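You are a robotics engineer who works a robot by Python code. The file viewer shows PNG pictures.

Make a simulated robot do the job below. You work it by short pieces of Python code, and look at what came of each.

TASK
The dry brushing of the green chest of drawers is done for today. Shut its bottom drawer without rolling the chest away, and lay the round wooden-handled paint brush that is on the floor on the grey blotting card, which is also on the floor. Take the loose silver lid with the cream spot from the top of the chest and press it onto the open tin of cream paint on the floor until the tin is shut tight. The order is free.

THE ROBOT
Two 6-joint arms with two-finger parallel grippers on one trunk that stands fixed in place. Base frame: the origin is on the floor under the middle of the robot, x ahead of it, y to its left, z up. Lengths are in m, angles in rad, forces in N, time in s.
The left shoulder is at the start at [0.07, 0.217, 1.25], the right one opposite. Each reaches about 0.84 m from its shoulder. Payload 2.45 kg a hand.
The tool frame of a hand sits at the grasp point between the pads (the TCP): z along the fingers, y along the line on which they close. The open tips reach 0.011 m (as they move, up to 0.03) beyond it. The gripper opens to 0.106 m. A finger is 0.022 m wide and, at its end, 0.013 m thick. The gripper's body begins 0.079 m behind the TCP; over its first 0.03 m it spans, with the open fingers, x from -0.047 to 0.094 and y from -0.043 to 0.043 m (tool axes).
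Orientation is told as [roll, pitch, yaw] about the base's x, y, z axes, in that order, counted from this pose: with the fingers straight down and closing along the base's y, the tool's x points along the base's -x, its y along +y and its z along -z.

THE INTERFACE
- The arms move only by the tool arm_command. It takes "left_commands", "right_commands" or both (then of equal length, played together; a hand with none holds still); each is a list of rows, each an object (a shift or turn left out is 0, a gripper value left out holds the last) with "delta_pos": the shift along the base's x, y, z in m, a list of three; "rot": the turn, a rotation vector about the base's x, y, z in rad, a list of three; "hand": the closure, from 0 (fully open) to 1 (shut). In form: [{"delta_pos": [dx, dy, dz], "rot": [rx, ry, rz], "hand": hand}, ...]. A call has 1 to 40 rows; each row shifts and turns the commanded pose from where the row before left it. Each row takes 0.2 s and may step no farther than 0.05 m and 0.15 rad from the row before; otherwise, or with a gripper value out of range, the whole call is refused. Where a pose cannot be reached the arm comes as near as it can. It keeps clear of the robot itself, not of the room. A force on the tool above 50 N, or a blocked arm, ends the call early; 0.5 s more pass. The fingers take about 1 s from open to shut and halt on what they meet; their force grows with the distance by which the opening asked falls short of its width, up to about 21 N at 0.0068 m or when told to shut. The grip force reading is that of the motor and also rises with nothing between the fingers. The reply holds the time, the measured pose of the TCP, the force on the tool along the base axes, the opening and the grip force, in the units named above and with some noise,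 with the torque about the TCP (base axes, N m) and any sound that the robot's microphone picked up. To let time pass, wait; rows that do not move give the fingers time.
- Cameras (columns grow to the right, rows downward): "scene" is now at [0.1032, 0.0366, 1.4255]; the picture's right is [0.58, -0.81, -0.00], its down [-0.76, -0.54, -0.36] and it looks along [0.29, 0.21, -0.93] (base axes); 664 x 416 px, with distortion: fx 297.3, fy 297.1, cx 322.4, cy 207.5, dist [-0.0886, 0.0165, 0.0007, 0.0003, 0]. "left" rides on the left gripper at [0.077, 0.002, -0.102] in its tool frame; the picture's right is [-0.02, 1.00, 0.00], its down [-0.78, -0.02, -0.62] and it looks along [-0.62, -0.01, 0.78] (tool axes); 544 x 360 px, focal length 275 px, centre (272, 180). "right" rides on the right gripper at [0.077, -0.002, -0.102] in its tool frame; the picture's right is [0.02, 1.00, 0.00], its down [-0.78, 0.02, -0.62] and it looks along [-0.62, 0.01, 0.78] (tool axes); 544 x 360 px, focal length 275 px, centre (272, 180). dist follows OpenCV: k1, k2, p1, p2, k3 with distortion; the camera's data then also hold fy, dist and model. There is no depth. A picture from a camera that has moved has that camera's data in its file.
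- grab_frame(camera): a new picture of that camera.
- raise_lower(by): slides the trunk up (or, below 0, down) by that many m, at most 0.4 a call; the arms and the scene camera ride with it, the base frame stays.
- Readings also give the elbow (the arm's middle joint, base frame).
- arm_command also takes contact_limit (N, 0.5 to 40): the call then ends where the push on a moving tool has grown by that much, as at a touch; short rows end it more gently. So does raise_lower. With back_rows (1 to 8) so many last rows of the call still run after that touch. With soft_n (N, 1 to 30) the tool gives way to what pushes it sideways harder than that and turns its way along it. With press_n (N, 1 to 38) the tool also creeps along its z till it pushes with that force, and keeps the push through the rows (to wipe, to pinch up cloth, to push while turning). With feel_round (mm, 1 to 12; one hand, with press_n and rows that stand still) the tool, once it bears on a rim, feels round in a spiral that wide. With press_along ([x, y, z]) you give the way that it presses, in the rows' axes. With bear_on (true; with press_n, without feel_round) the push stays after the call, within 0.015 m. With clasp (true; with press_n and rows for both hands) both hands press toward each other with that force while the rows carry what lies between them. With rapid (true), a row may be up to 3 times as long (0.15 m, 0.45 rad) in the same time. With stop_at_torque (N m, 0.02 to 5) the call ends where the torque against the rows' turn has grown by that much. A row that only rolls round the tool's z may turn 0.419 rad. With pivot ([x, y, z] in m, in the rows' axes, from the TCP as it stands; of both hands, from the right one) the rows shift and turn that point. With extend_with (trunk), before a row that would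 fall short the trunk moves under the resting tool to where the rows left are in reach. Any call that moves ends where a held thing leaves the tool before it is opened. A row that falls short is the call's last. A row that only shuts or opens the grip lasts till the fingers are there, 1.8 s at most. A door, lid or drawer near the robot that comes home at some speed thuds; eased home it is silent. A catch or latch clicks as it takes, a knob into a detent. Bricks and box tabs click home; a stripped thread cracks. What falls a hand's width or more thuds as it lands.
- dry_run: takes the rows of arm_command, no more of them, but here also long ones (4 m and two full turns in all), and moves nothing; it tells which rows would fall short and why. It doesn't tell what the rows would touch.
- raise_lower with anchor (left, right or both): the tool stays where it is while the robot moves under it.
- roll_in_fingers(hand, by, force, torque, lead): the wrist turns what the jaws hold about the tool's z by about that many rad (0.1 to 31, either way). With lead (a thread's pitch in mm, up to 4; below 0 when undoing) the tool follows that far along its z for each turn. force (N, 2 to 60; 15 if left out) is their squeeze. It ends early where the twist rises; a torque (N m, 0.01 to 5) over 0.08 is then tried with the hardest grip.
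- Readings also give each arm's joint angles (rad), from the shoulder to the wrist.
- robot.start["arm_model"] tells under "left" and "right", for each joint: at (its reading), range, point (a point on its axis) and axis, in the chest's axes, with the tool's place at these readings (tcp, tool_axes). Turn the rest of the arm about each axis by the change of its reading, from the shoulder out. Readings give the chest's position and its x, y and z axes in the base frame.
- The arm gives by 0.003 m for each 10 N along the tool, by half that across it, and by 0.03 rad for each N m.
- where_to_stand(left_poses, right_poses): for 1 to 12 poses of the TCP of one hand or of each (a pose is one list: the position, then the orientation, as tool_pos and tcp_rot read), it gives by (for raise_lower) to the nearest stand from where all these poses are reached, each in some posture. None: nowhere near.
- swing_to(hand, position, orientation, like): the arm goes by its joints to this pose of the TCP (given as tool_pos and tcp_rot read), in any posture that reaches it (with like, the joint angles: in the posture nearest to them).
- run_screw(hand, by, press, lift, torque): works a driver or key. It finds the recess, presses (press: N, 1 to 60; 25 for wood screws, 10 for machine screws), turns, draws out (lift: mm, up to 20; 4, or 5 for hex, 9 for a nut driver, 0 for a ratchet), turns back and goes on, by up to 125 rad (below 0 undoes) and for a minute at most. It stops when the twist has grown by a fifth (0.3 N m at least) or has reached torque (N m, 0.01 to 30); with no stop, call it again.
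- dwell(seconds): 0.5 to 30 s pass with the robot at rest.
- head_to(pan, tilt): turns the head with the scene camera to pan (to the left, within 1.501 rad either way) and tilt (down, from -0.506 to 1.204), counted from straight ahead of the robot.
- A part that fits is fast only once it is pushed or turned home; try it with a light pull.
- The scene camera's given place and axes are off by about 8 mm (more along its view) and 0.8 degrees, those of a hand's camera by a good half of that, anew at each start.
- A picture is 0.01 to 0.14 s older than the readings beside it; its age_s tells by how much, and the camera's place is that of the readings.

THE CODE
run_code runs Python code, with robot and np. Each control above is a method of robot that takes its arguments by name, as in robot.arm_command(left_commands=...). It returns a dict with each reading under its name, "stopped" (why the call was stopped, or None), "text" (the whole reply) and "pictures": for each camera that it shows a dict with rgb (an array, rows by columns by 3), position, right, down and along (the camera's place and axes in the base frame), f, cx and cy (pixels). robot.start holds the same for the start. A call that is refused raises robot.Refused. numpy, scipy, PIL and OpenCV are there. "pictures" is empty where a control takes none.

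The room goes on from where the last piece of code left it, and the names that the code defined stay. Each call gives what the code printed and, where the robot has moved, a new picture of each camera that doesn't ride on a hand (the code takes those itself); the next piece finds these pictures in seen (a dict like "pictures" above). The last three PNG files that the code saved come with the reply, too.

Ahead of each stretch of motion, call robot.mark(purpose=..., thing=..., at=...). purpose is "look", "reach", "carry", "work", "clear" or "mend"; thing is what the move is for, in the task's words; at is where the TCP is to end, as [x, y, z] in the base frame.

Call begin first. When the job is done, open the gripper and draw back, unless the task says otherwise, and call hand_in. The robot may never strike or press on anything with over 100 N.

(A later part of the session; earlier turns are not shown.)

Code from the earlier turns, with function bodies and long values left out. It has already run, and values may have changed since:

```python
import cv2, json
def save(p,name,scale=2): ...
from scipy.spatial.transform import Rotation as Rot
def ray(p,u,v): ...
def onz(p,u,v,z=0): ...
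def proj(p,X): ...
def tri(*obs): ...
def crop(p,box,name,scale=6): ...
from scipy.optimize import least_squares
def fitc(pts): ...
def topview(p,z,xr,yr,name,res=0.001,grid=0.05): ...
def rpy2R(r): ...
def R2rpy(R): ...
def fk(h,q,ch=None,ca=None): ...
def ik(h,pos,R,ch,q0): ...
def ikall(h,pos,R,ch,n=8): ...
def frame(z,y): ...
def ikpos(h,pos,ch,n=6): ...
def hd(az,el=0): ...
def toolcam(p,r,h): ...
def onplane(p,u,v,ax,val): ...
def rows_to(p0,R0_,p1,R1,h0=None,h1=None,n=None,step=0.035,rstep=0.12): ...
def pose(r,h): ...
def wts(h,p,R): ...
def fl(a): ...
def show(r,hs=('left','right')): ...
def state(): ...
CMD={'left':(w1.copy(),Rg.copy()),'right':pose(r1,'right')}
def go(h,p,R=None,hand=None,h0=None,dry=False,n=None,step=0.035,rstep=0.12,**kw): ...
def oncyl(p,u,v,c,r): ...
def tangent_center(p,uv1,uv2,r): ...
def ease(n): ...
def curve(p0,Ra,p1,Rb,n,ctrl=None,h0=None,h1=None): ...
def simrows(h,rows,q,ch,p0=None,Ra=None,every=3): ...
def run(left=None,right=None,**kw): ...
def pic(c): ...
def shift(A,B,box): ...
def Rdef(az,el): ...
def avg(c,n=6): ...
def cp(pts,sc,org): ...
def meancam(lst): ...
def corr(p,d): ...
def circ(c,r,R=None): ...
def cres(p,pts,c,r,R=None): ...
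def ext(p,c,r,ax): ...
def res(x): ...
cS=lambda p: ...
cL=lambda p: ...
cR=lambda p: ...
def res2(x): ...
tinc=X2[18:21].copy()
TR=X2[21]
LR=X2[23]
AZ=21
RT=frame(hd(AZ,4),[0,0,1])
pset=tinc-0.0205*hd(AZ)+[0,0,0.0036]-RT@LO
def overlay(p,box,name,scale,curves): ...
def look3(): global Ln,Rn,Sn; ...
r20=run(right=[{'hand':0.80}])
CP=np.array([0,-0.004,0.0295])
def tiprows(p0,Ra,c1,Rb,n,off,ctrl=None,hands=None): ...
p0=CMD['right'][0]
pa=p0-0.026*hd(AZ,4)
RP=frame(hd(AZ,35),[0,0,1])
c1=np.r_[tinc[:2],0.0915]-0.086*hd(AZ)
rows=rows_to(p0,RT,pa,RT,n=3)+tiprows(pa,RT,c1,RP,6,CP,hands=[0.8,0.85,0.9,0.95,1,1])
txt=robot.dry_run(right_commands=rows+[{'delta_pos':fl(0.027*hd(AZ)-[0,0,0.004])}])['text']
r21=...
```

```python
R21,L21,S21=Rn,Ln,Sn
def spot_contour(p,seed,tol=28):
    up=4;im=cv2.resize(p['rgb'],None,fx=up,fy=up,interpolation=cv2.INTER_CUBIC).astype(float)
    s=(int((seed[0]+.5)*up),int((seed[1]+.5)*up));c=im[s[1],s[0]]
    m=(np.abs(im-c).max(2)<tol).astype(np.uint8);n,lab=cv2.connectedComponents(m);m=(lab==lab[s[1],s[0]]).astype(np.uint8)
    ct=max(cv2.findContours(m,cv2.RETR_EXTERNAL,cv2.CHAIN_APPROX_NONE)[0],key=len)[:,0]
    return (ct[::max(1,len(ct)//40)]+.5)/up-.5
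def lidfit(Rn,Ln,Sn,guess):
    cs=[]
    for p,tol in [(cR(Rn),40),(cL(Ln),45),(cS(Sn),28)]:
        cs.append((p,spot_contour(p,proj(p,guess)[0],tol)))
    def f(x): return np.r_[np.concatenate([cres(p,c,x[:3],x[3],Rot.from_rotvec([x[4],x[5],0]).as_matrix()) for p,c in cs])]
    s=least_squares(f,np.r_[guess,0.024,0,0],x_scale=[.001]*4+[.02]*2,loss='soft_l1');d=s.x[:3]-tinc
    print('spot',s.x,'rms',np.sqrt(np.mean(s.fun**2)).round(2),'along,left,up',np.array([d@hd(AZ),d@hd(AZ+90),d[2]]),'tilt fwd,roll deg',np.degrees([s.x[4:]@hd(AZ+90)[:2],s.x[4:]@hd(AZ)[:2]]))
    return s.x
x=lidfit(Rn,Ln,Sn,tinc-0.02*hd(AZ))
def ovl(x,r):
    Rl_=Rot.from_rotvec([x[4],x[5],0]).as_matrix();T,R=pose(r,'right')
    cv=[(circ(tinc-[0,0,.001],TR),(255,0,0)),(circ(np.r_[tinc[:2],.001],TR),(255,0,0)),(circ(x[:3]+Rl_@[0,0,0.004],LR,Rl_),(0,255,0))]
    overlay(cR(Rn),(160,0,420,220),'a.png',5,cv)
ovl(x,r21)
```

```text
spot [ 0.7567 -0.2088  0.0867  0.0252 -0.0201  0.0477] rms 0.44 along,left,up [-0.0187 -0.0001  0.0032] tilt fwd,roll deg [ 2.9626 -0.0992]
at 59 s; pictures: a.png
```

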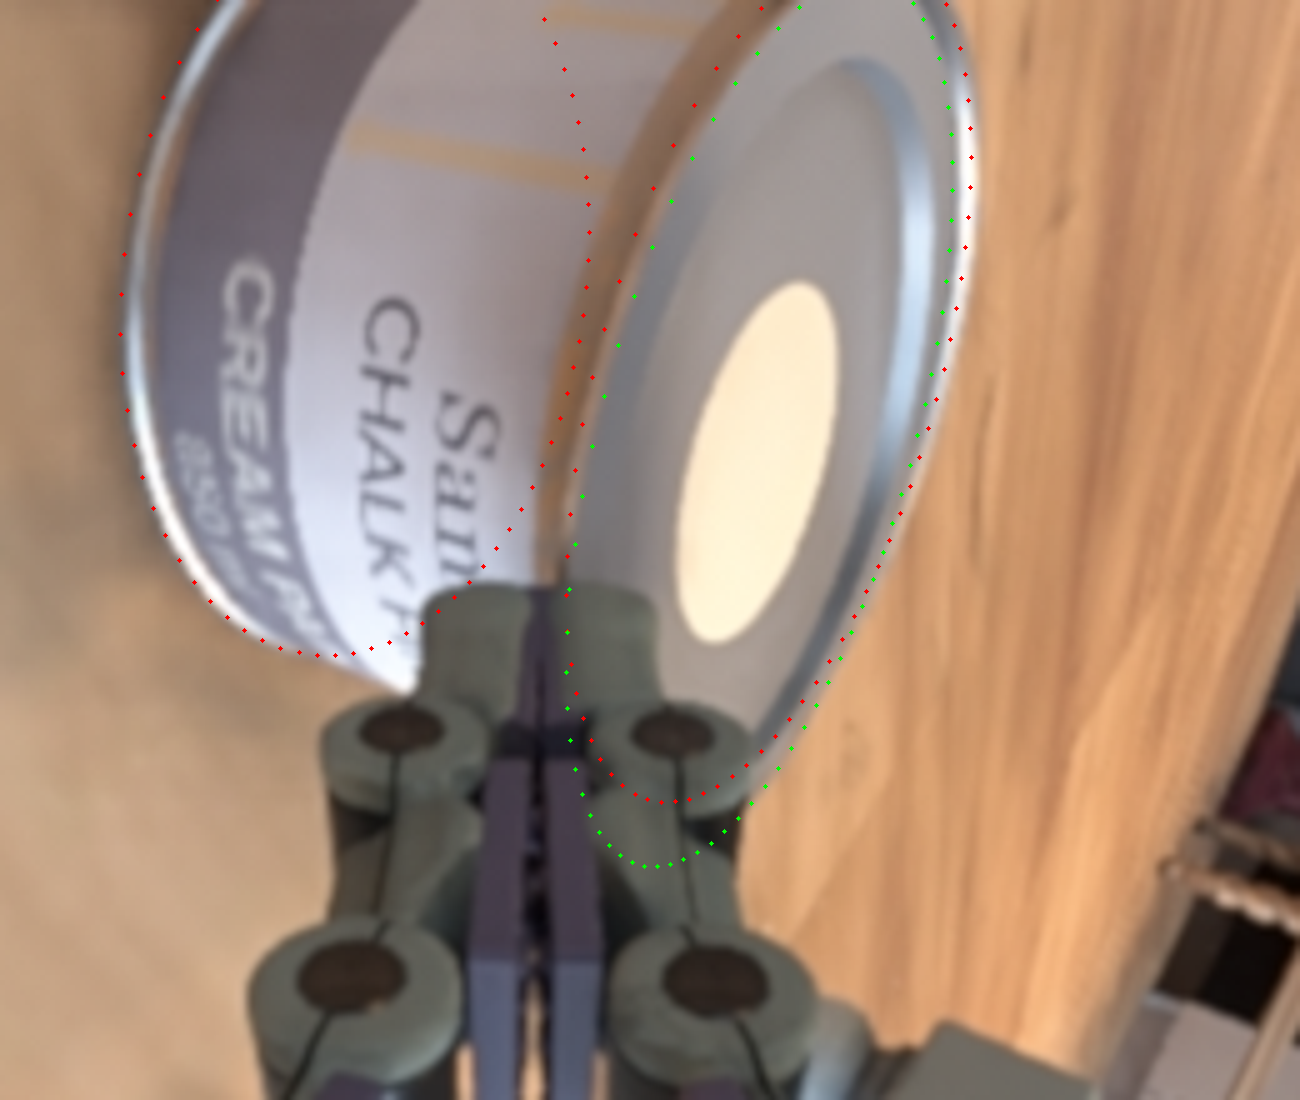

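```python
p=CMD['right'][0];d=0.026*hd(AZ)-np.array([0,0,0.002])
r22=run(right=[{'delta_pos':fl(d*0.15)}]*4+[{'delta_pos':fl(d*0.05)}]*8,contact_limit=2.5)
T,R=pose(r22,'right');c=T+R@CP;print('tip',(c-tinc)@hd(AZ),c[2])
look3();x=lidfit(Rn,Ln,Sn,tinc-0.005*hd(AZ));crop(Rn,(160,0,420,220),'a.png',5)
print(shift(L21,Ln,(252,100,298,130)))
```

```text
t 61.4 stopped None
right [0.6967, -0.2296, 0.1101] [0.956, -0.004, -1.208] F [-0.2, -0.5, -0.3] T [-0.02, -0.01, -0.02] w 0.0 17.4 q [0.391, 0.169, 0.0, 1.157, 0.705, -0.717, 0.878]
{"right joints allow a turn about the tool's z of": [2.094, -3.84]}
tip -0.060351682808451844 0.08981722991355201
spot [ 0.7721 -0.2038  0.0852  0.0254 -0.0109  0.01  ] rms 0.56 along,left,up [-0.0025 -0.001   0.0018] tilt fwd,roll deg [ 0.7614 -0.3773]
(0.0, 0.0, 1.0)
at 61 s; pictures: scene, b.png, c.png, a.png
```

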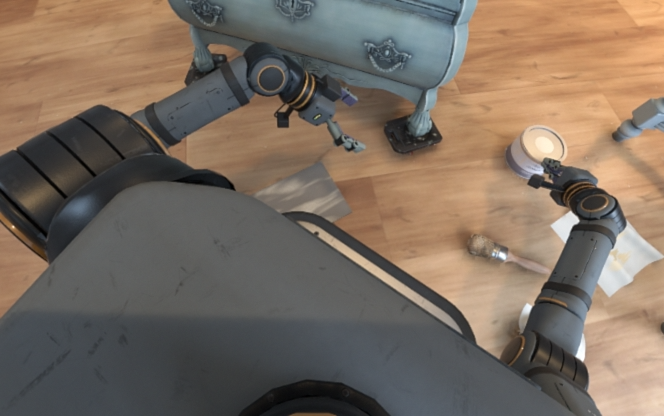

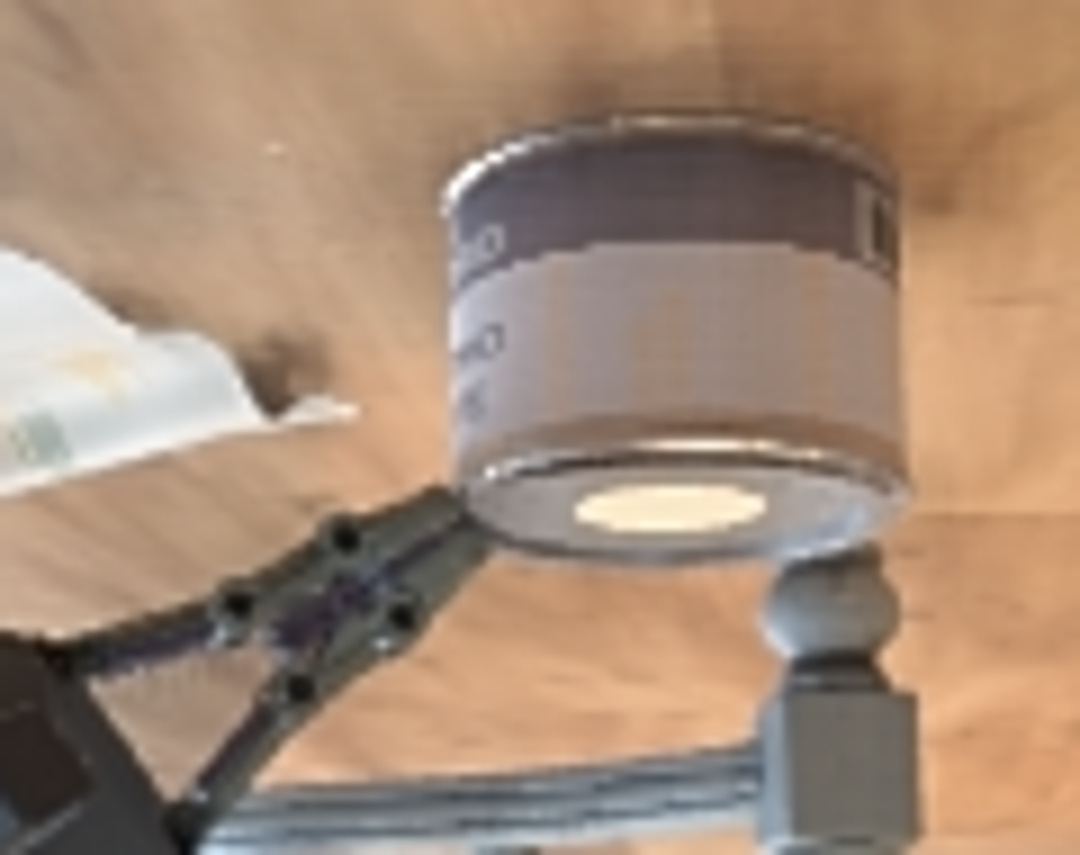

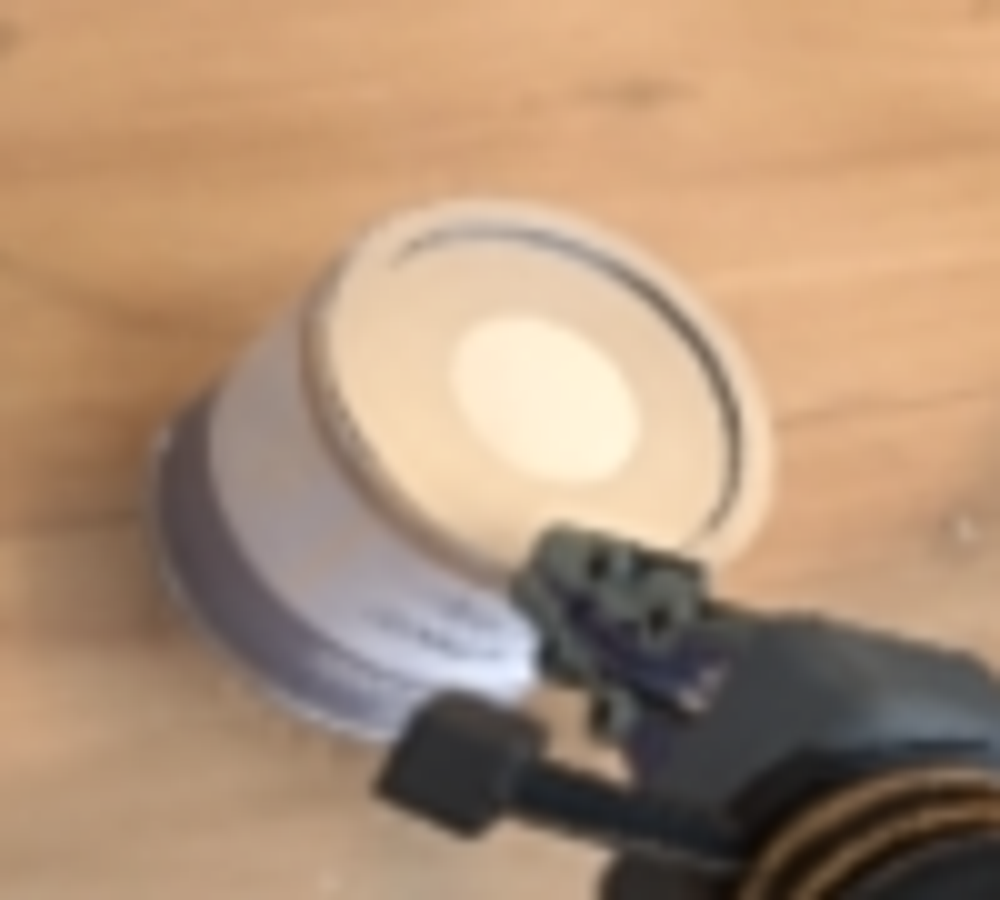

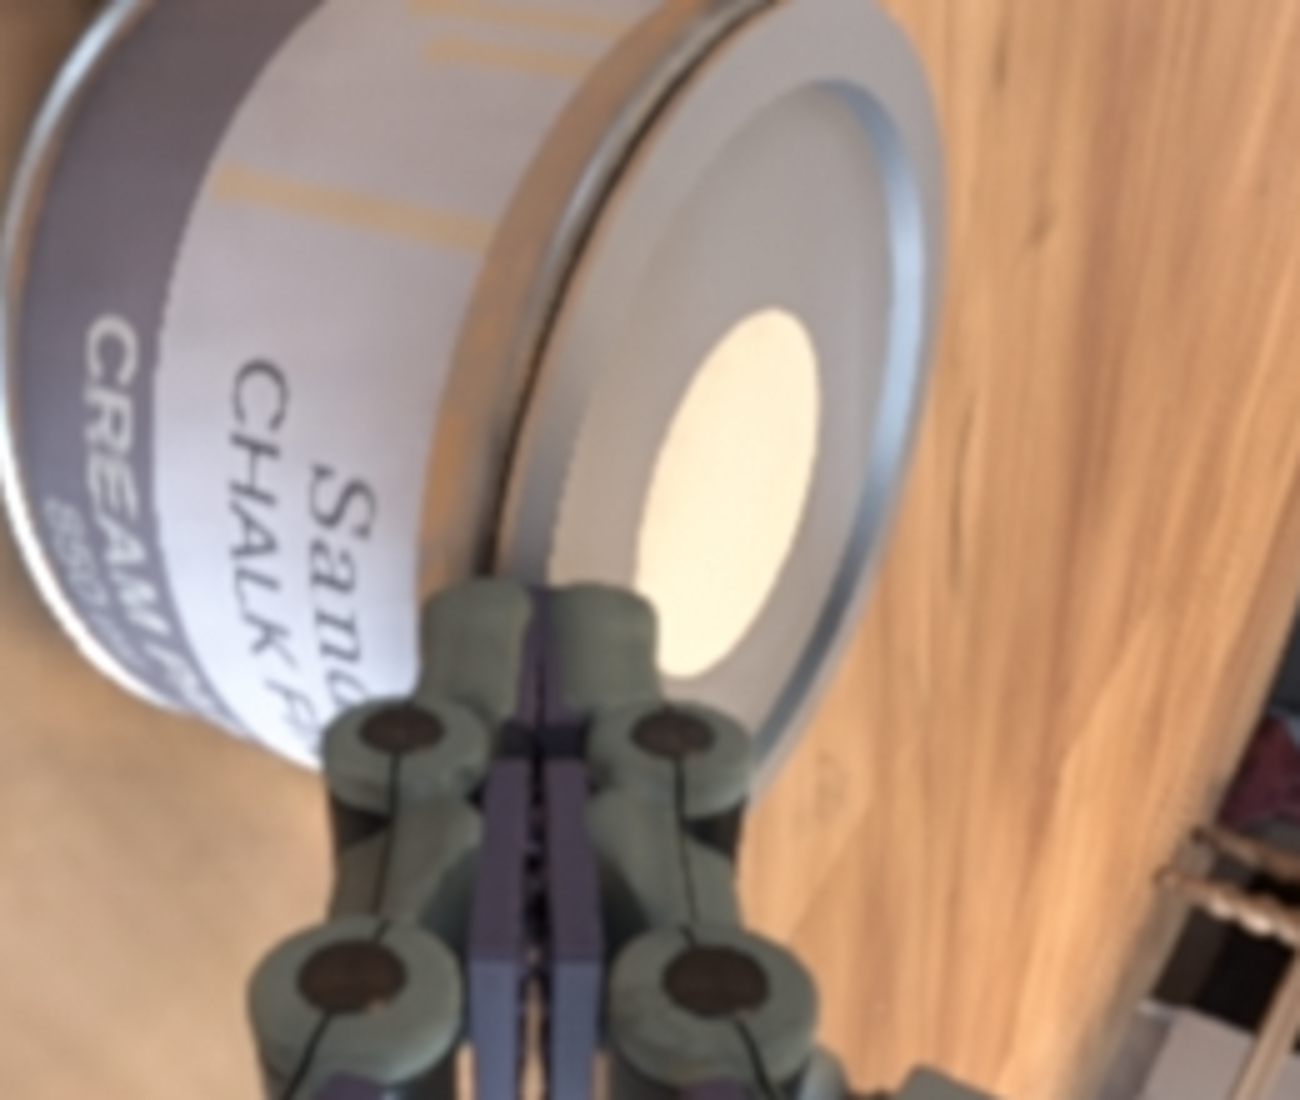

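```python
R22,L22,S22,x22=Rn,Ln,Sn,x
d=0.0022*hd(AZ)+0.0006*hd(AZ+90)
r23=run(right=[{'delta_pos':fl(d/3)}]*3,contact_limit=2.5)
T,R=pose(r23,'right');c=T+R@CP;print('tip',(c-tinc)@hd(AZ),c[2])
look3();x=lidfit(Rn,Ln,Sn,tinc);ovl(x,r23)
print(shift(L21,Ln,(252,100,298,130)))
```

```text
t 62.2 stopped None
right [0.6988, -0.2294, 0.109] [0.956, -0.004, -1.208] F [-0.2, 1.3, -0.1] T [0.01, 0.01, 0.0] w 0.0 17.3 q [0.401, 0.168, 0.0, 1.143, 0.705, -0.714, 0.873]
{"right joints allow a turn about the tool's z of": [2.094, -3.84]}
tip -0.05831949032289867 0.088717229913552
spot [ 0.7159 -0.3603  0.0126  0.2596  0.4617  0.4606] rms 48.39 along,left,up [-0.111  -0.127  -0.0708] tilt fwd,roll deg [15.1608 34.1534]
(0.0, 0.0, 0.99)
at 62 s; pictures: scene, b.png, c.png, a.png
```

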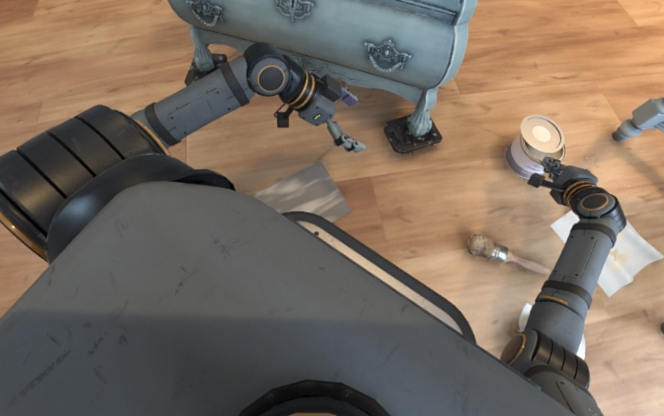

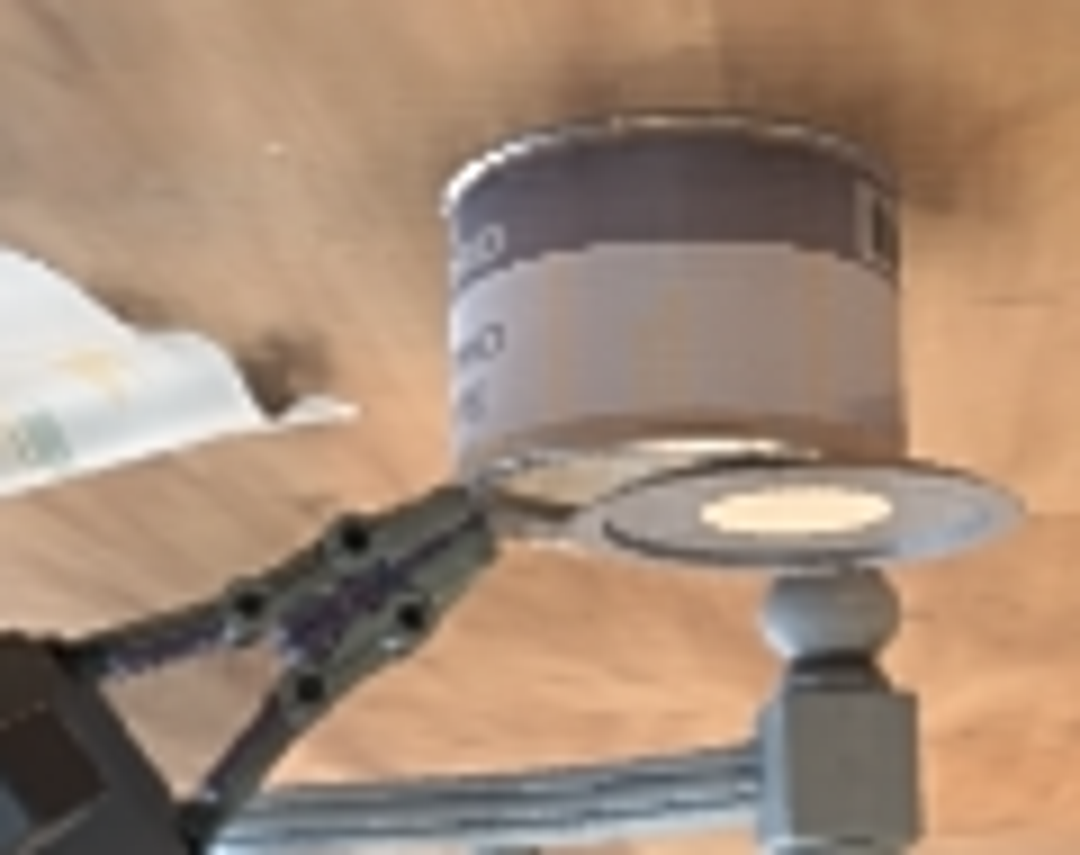

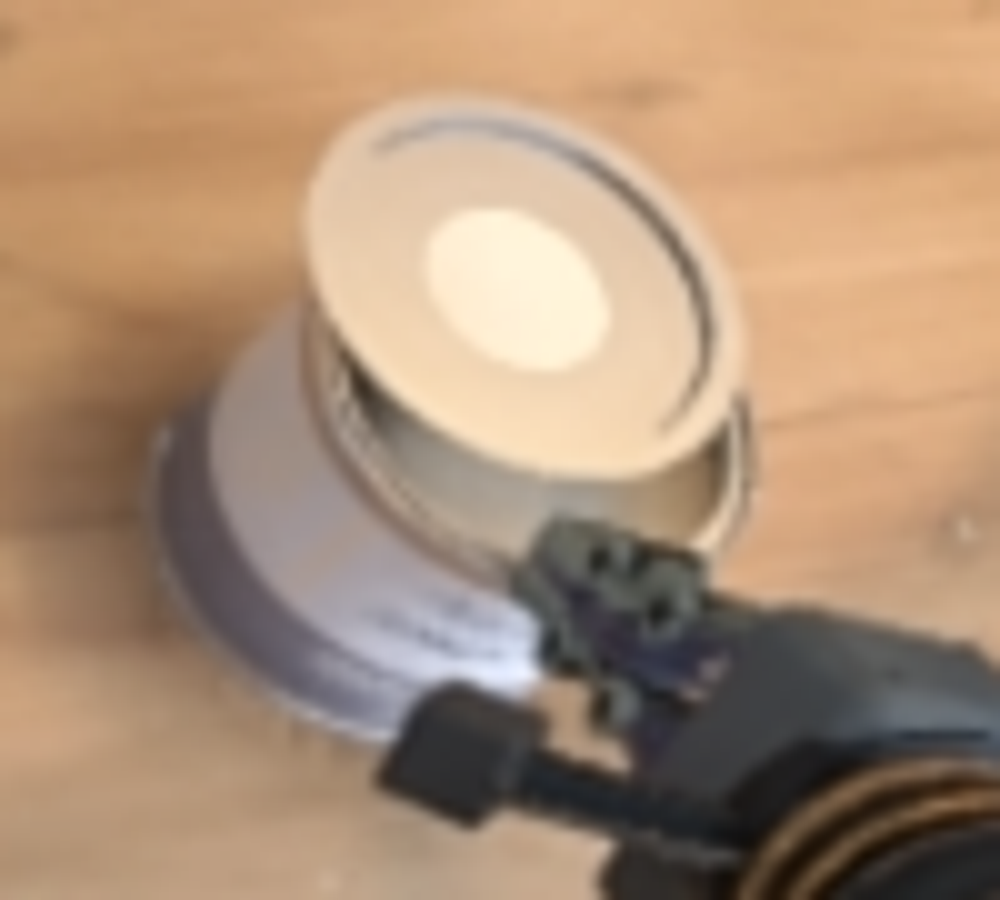

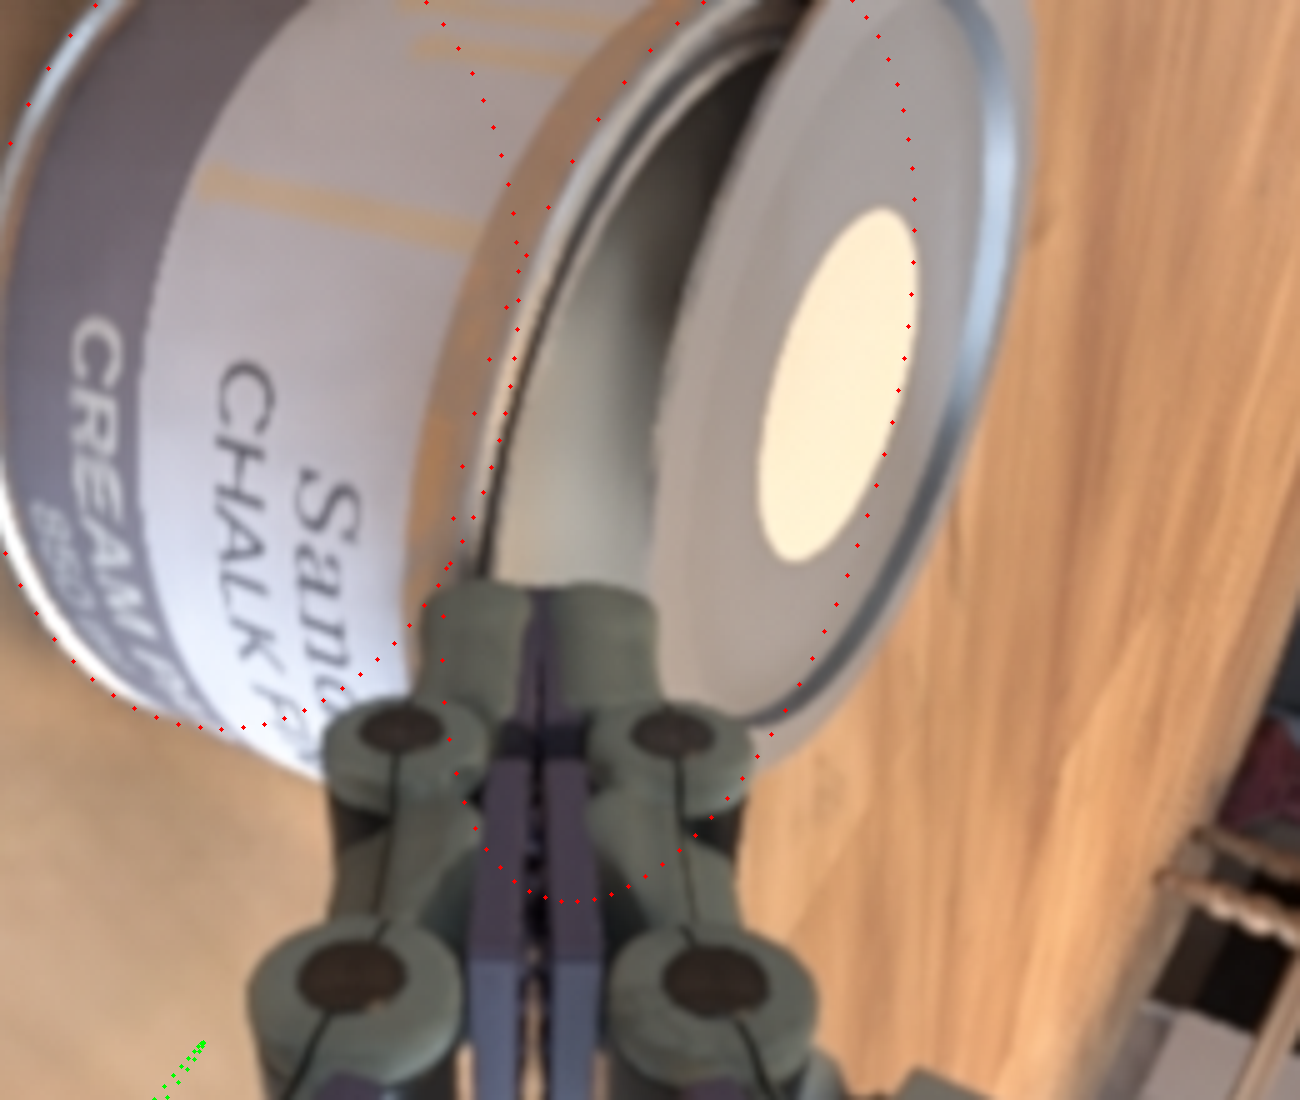

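```python
g=tri((cR(Rn),160+838/5-.5,385/5-.5),(cL(Ln),200+797/9-.5,90+511/9-.5),(cS(Sn),490+517/10-.5,105+290/10-.5));print(g)
look3()
x23=lidfit(Rn,Ln,Sn,g[0]);ovl(x23,r23);R23,L23,S23=Rn,Ln,Sn
off=x23[:3]-tinc;off[2]=0;print(np.linalg.norm(off),np.degrees(np.arctan2(off[1],off[0])))
ch=r23['chest position']
def lowoff(R): return R@np.array([0,-0.009,0.0255])-[0,0,0.004]
for az in [0,15,28]:
  for el in [35,45,55,62]:
    R=frame(hd(az,el),[0,0,1]);o=[]
    for s in [-0.042,-0.02,0.0]:
        c=x23[:3]+s*off/np.linalg.norm(off);p=c-lowoff(R)
        q,e=ik('right',p,R,ch,r23['right_joint angles']);o.append((s,round(e,3),round(q[3],2)))
    print(az,el,o)
crop(L21,(210,130,260,175),'b.png',20)
```

```text
(array([ 0.7975, -0.1839,  0.086 ]), [0.0007, 0.0007, 0.001])
spot [ 0.7994 -0.1844  0.086   0.0254  0.0019  0.0082] rms 0.27 along,left,up [0.0299 0.0073 0.0026] tilt fwd,roll deg [0.3992 0.2688]
0.030825391794011926 34.7616545304291
0 35 [(-0.042, np.float64(0.0), np.float64(0.91)), (-0.02, np.float64(0.0), np.float64(0.74)), (0.0, np.float64(0.0), np.float64(0.53))]
0 45 [(-0.042, np.float64(0.0), np.float64(0.81)), (-0.02, np.float64(0.0), np.float64(0.6)), (0.0, np.float64(0.002), np.float64(0.19))]
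0 55 [(-0.042, np.float64(0.0), np.float64(0.54)), (-0.02, np.float64(0.006), np.float64(0.19)), (0.0, np.float64(0.02), np.float64(0.19))]
0 62 [(-0.042, np.float64(0.007), np.float64(0.19)), (-0.02, np.float64(0.022), np.float64(0.19)), (0.0, np.float64(0.035), np.float64(0.19))]
15 35 [(-0.042, np.float64(0.0), np.float64(0.84)), (-0.02, np.float64(0.0), np.float64(0.67)), (0.0, np.float64(0.0), np.float64(0.41))]
15 45 [(-0.042, np.float64(0.0), np.float64(0.74)), (-0.02, np.float64(0.0), np.float64(0.51)), (0.0, np.float64(0.006), np.float64(0.19))]
15 55 [(-0.042, np.float64(0.0), np.float64(0.45)), (-0.02, np.float64(0.01), np.float64(0.19)), (0.0, np.float64(0.023), np.float64(0.19))]
15 62 [(-0.042, np.float64(0.01), np.float64(0.19)), (-0.02, np.float64(0.024), np.float64(0.19)), (0.0, np.float64(0.037), np.float64(0.19))]
28 35 [(-0.042, np.float64(0.0), np.float64(0.62)), (-0.02, np.float64(0.0), np.float64(0.25)), (0.0, np.float64(0.012), np.float64(0.19))]
28 45 [(-0.042, np.float64(0.0), np.float64(0.52)), (-0.02, np.float64(0.006), np.float64(0.19)), (0.0, np.float64(0.018), np.float64(0.19))]
28 55 [(-0.042, np.float64(0.005), np.float64(0.19)), (-0.02, np.float64(0.019), np.float64(0.19)), (0.0, np.float64(0.031), np.float64(0.19))]
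28 62 [(-0.042, np.float64(0.017), np.float64(0.19)), (-0.02, np.float64(0.03), np.float64(0.19)), (0.0, np.float64(0.043), np.float64(0.19))]
at 62 s; pictures: c.png, a.png, b.png
```

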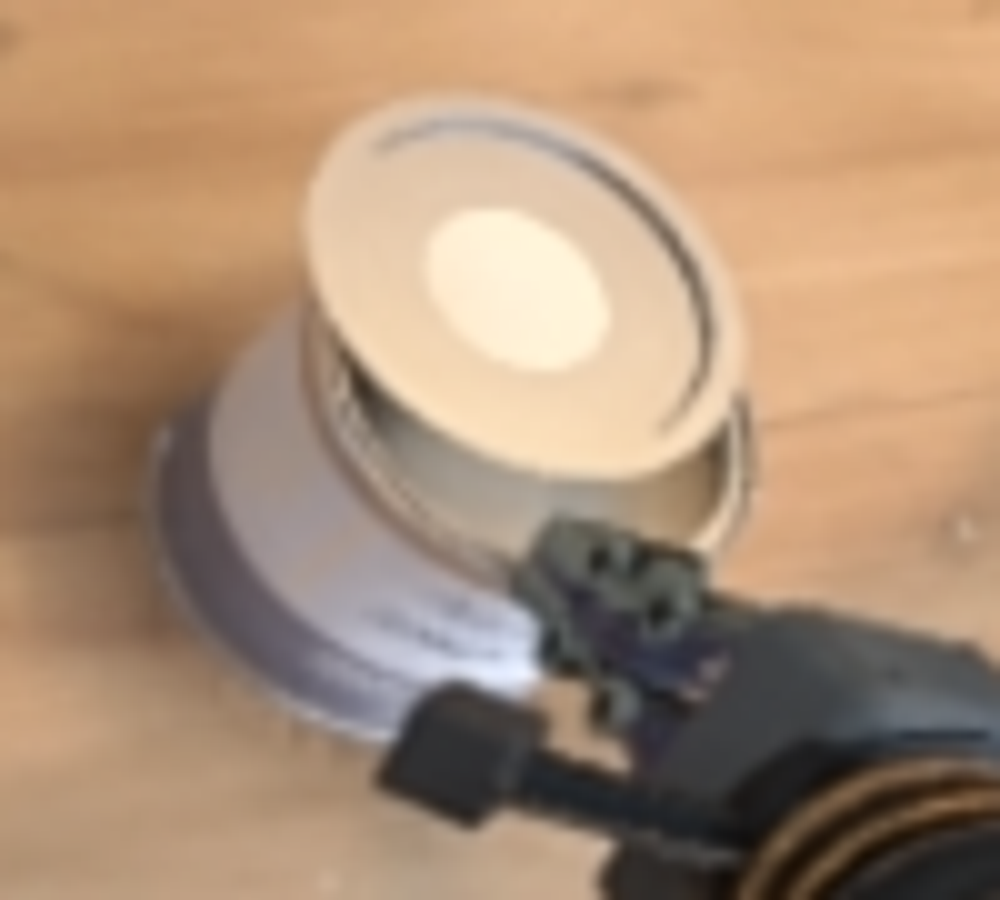

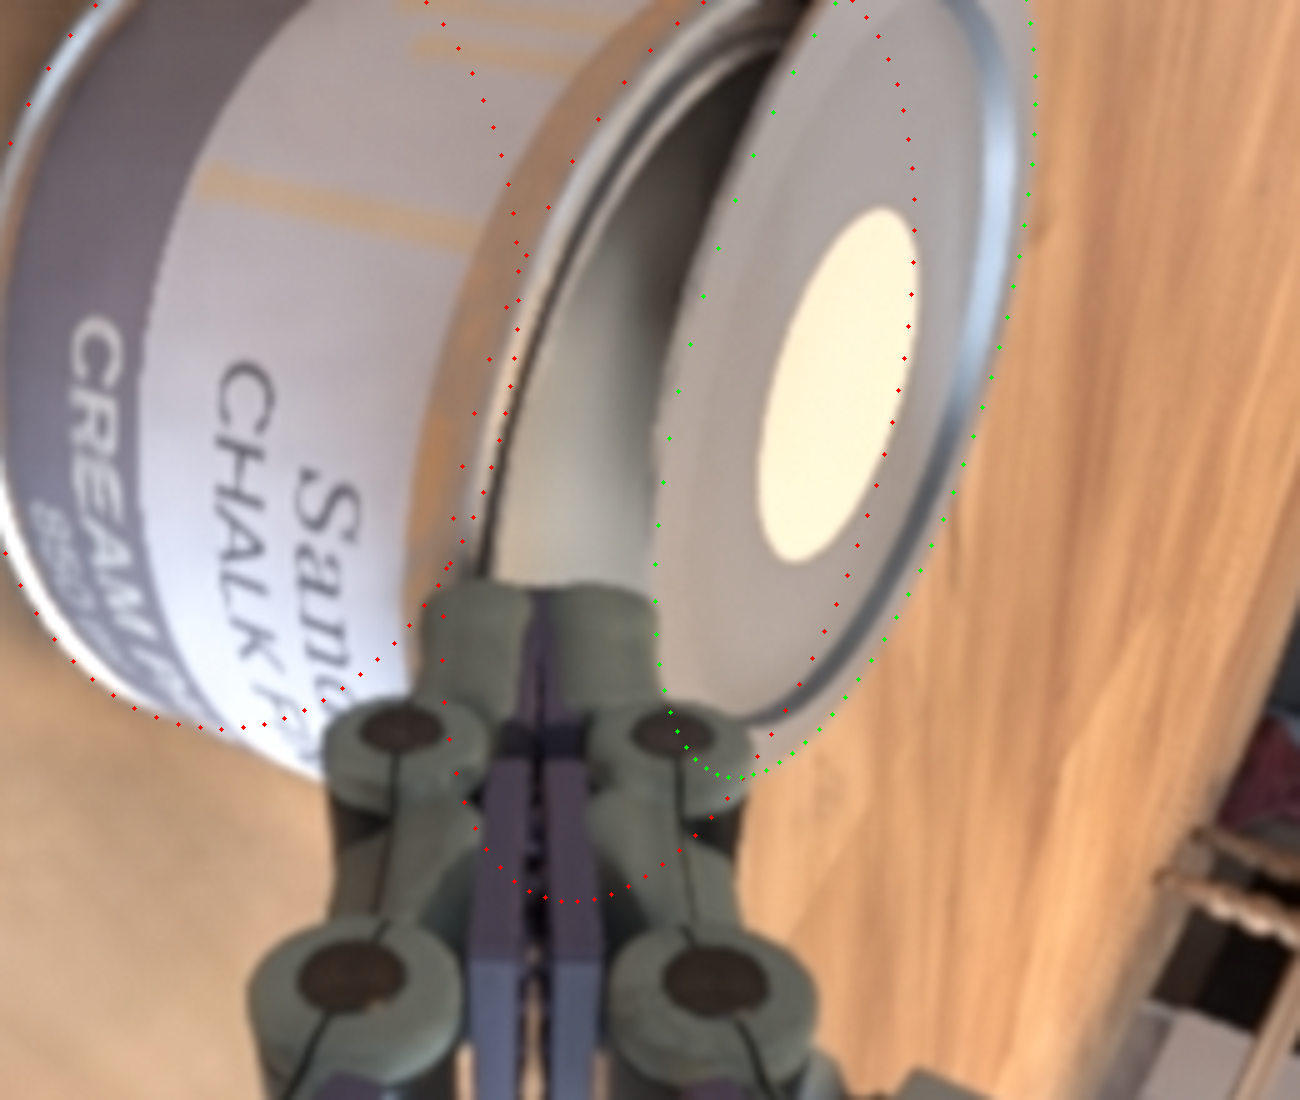

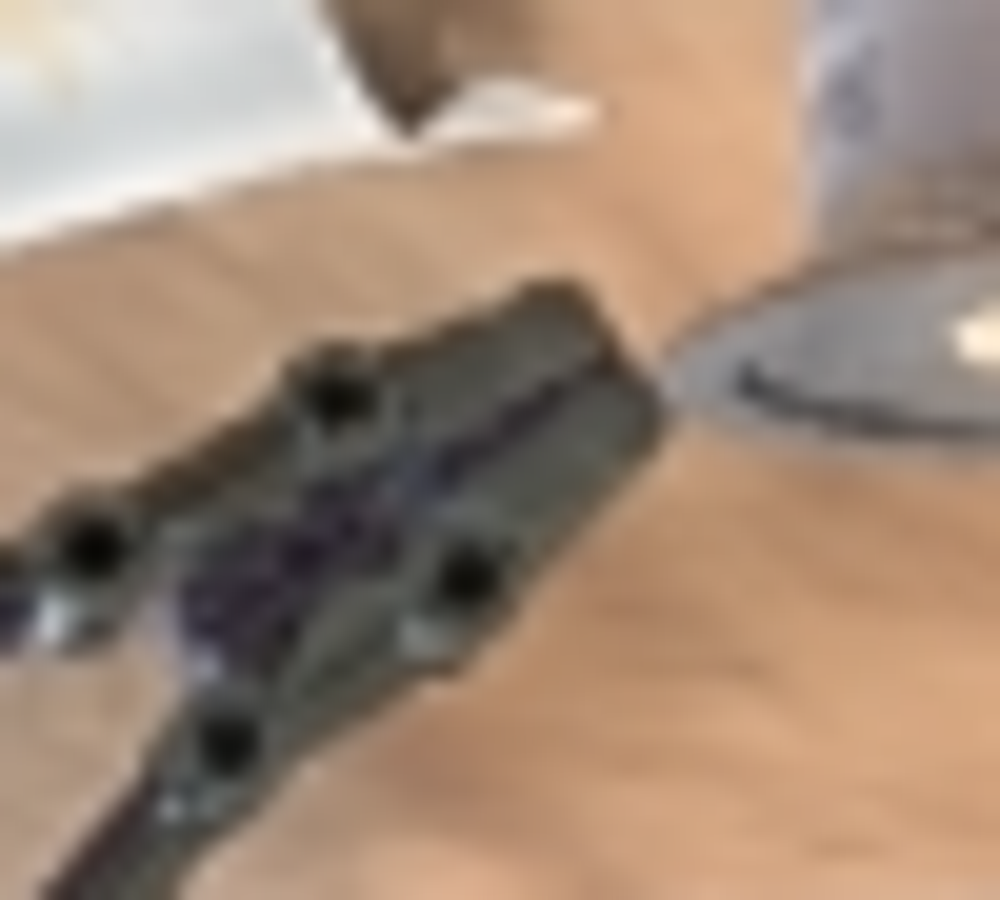

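```python
u=off/np.linalg.norm(off)
RD=frame(hd(8,37),[0,0,1])
cD=x23[:3]+0.002*u;pD=cD-lowoff(RD)
p0=CMD['right'][0];pa=p0+[0,0,0.012]-0.002*hd(AZ)
rows=rows_to(p0,RP,pa,RP,n=2)+curve(pa,RP,pD+[0,0,0.008],RD,8,ctrl=(pa+pD)/2+[-0.01,0,0.022])
txt=robot.dry_run(right_commands=rows+[{'delta_pos':[0,0,-0.011]},{'delta_pos':fl(-off)},{'delta_pos':[0,0,-0.015]}])['text'];print(txt)
simrows('right',rows,r23['right_joint angles'],ch)
if txt.startswith('every'):
    robot.mark(purpose='mend',thing='silver lid',at=fl(pD-off))
    r24=run(right=rows);Rn=avg('right',4);Ln=avg('left',4);Sn=avg('scene',4)
    save(Rn,'a.png');crop(Ln,(215,95,335,190),'b.png',9);crop(Sn,(490,105,590,195),'c.png',10)
```

```text
right hand would fall short: row 5, 6, 7, 8, 9, 10, 11 (row 5: the arm would meet the robot's body; short by 0.013 m and 0.035 rad; another posture of the arm reaches the last pose; with extend_with the robot looks for a place from which the rows are in reach)
0 [ 0.699 -0.23   0.116] [ 0.41  0.17  0.    1.15  0.7  -0.73  0.88] 0.0 el [ 0.212 -0.267  0.272] wr [ 0.533 -0.294  0.24 ]
3 [ 0.712 -0.221  0.127] [ 0.45  0.13  0.    1.13  0.59 -0.73  0.99] 0.0 el [ 0.222 -0.256  0.277] wr [ 0.545 -0.277  0.253]
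6 [ 0.751 -0.201  0.129] [ 0.6   0.04  0.    0.93  0.37 -0.63  1.15] 0.0 el [ 0.26  -0.23   0.301] wr [ 0.58  -0.239  0.258]
9 [ 0.786 -0.185  0.121] [ 0.83 -0.01  0.    0.53  0.23 -0.44  1.28] 0.0 el [ 0.306 -0.213  0.35 ] wr [ 0.615 -0.209  0.251]
at 62 s; pictures: scene
```

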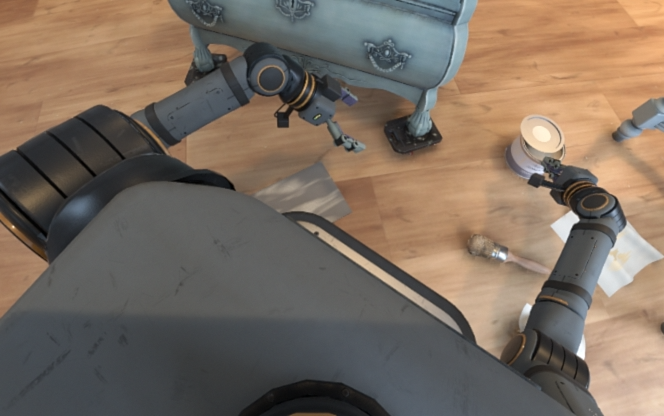

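```python
best=None
for az in [8,12,15]:
  for dy,dz in [(-0.02,0.02),(-0.035,0.025),(-0.035,0.04)]:
    RD=frame(hd(az,37),[0,0,1]);pD=cD-lowoff(RD)
    rows=rows_to(p0,RP,pa,RP,n=2)+curve(pa,RP,pD+[0,0,0.008],RD,8,ctrl=(pa+pD)/2+[0.01,dy,dz])
    txt=robot.dry_run(right_commands=rows+[{'delta_pos':[0,0,-0.011]},{'delta_pos':fl(-off*1.15)},{'delta_pos':[0,0,-0.015]}])['text'];print(az,dy,dz,txt[:150])
```

```text
8 -0.02 0.02 right hand would fall short: row 5, 6, 7, 8, 9, 10, 11 (row 5: the arm would meet the robot's body; short by 0.011 m and 0.017 rad; another posture of
8 -0.035 0.025 right hand would fall short: row 6, 7, 8, 9, 10, 11 (row 6: the arm would meet the robot's body; short by 0.015 m and 0.035 rad; another posture of th
8 -0.035 0.04 right hand would fall short: row 6, 7, 8, 9, 10, 11 (row 6: the arm would meet the robot's body; short by 0.015 m and 0.035 rad; another posture of th
12 -0.02 0.02 right hand would fall short: row 5, 6, 7, 8, 9, 10, 11 (row 5: the arm would meet the robot's body; short by 0.006 m and 0.017 rad; another posture of
12 -0.035 0.025 right hand would fall short: row 6, 7, 8, 9, 10, 11 (row 6: the arm would meet the robot's body; short by 0.01 m and 0.017 rad; another posture of the
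12 -0.035 0.04 right hand would fall short: row 6, 7, 8, 9, 10, 11 (row 6: the arm would meet the robot's body; short by 0.008 m and 0.017 rad; another posture of th
15 -0.02 0.02 right hand would fall short: row 6, 7, 8, 9, 10, 11 (row 6: the arm would meet the robot's body; short by 0.015 m and 0.017 rad; another posture of th
15 -0.035 0.025 every row is in reach
15 -0.035 0.04 every row is in reach
at 62 s; pictures: scene
```

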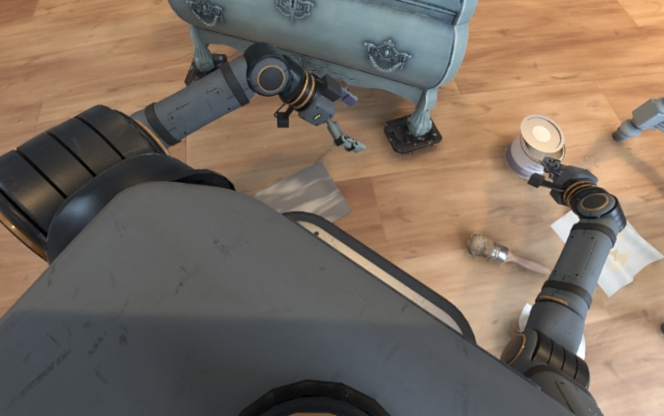

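```python
RD=frame(hd(15,36),[0,0,1]);pD=cD-lowoff(RD)
rows=rows_to(p0,RP,pa,RP,n=2)+curve(pa,RP,pD+[0,0,0.008],RD,8,ctrl=(pa+pD)/2+[0.01,-0.04,0.028])
txt=robot.dry_run(right_commands=rows+[{'delta_pos':[0,0,-0.011]},{'delta_pos':fl(-off*1.1)},{'delta_pos':[0,0,-0.012]}])['text'];print(txt)
simrows('right',rows+[{'delta_pos':[0,0,-0.011]},{'delta_pos':fl(-off)}],r23['right_joint angles'],ch,every=2)
if txt.startswith('every'):
    robot.mark(purpose='mend',thing='silver lid',at=fl(pD-off))
    r24=run(right=rows);Rn=avg('right',4);Ln=avg('left',4);Sn=avg('scene',4)
    save(Rn,'a.png');crop(Ln,(215,95,335,190),'b.png',9);crop(Sn,(490,105,590,195),'c.png',10)
```

```text
every row is in reach
0 [ 0.699 -0.23   0.116] [ 0.41  0.17  0.    1.15  0.7  -0.73  0.88] 0.0 el [ 0.212 -0.267  0.272] wr [ 0.533 -0.294  0.24 ]
2 [ 0.707 -0.233  0.125] [ 0.44  0.17  0.    1.13  0.68 -0.74  0.9 ] 0.0 el [ 0.219 -0.268  0.277] wr [ 0.54  -0.295  0.25 ]
4 [ 0.733 -0.234  0.132] [ 0.54  0.15  0.    1.    0.65 -0.71  0.91] 0.0 el [ 0.245 -0.262  0.293] wr [ 0.565 -0.291  0.258]
6 [ 0.76  -0.22   0.132] [ 0.67  0.1   0.    0.81  0.6  -0.63  0.92] 0.0 el [ 0.274 -0.248  0.315] wr [ 0.592 -0.272  0.258]
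8 [ 0.78  -0.197  0.124] [ 0.8   0.05  0.    0.58  0.56 -0.51  0.92] 0.0 el [ 0.301 -0.231  0.343] wr [ 0.611 -0.244  0.251]
10 [ 0.786 -0.187  0.109] [ 0.96  0.03  0.    0.23  0.74 -0.35  0.71] 0.0 el [ 0.328 -0.225  0.383] wr [ 0.617 -0.233  0.237]
11 [ 0.761 -0.205  0.109] [ 0.69  0.06  0.    0.72  0.54 -0.54  0.96] 0.0 el [ 0.278 -0.235  0.318] wr [ 0.591 -0.25   0.237]
t 64.9 stopped None
right [0.7862, -0.1871, 0.1202] [0.938, 0.002, -1.312] F [0.6, 0.1, -0.2] T [0.0, 0.01, 0.0] w 0.0 17.8 q [0.82, 0.028, 0.0, 0.531, 0.531, -0.483, 0.941]
{"right joints allow a turn about the tool's z of": [2.094, -3.84]}
at 65 s; pictures: scene, a.png, b.png, c.png
```

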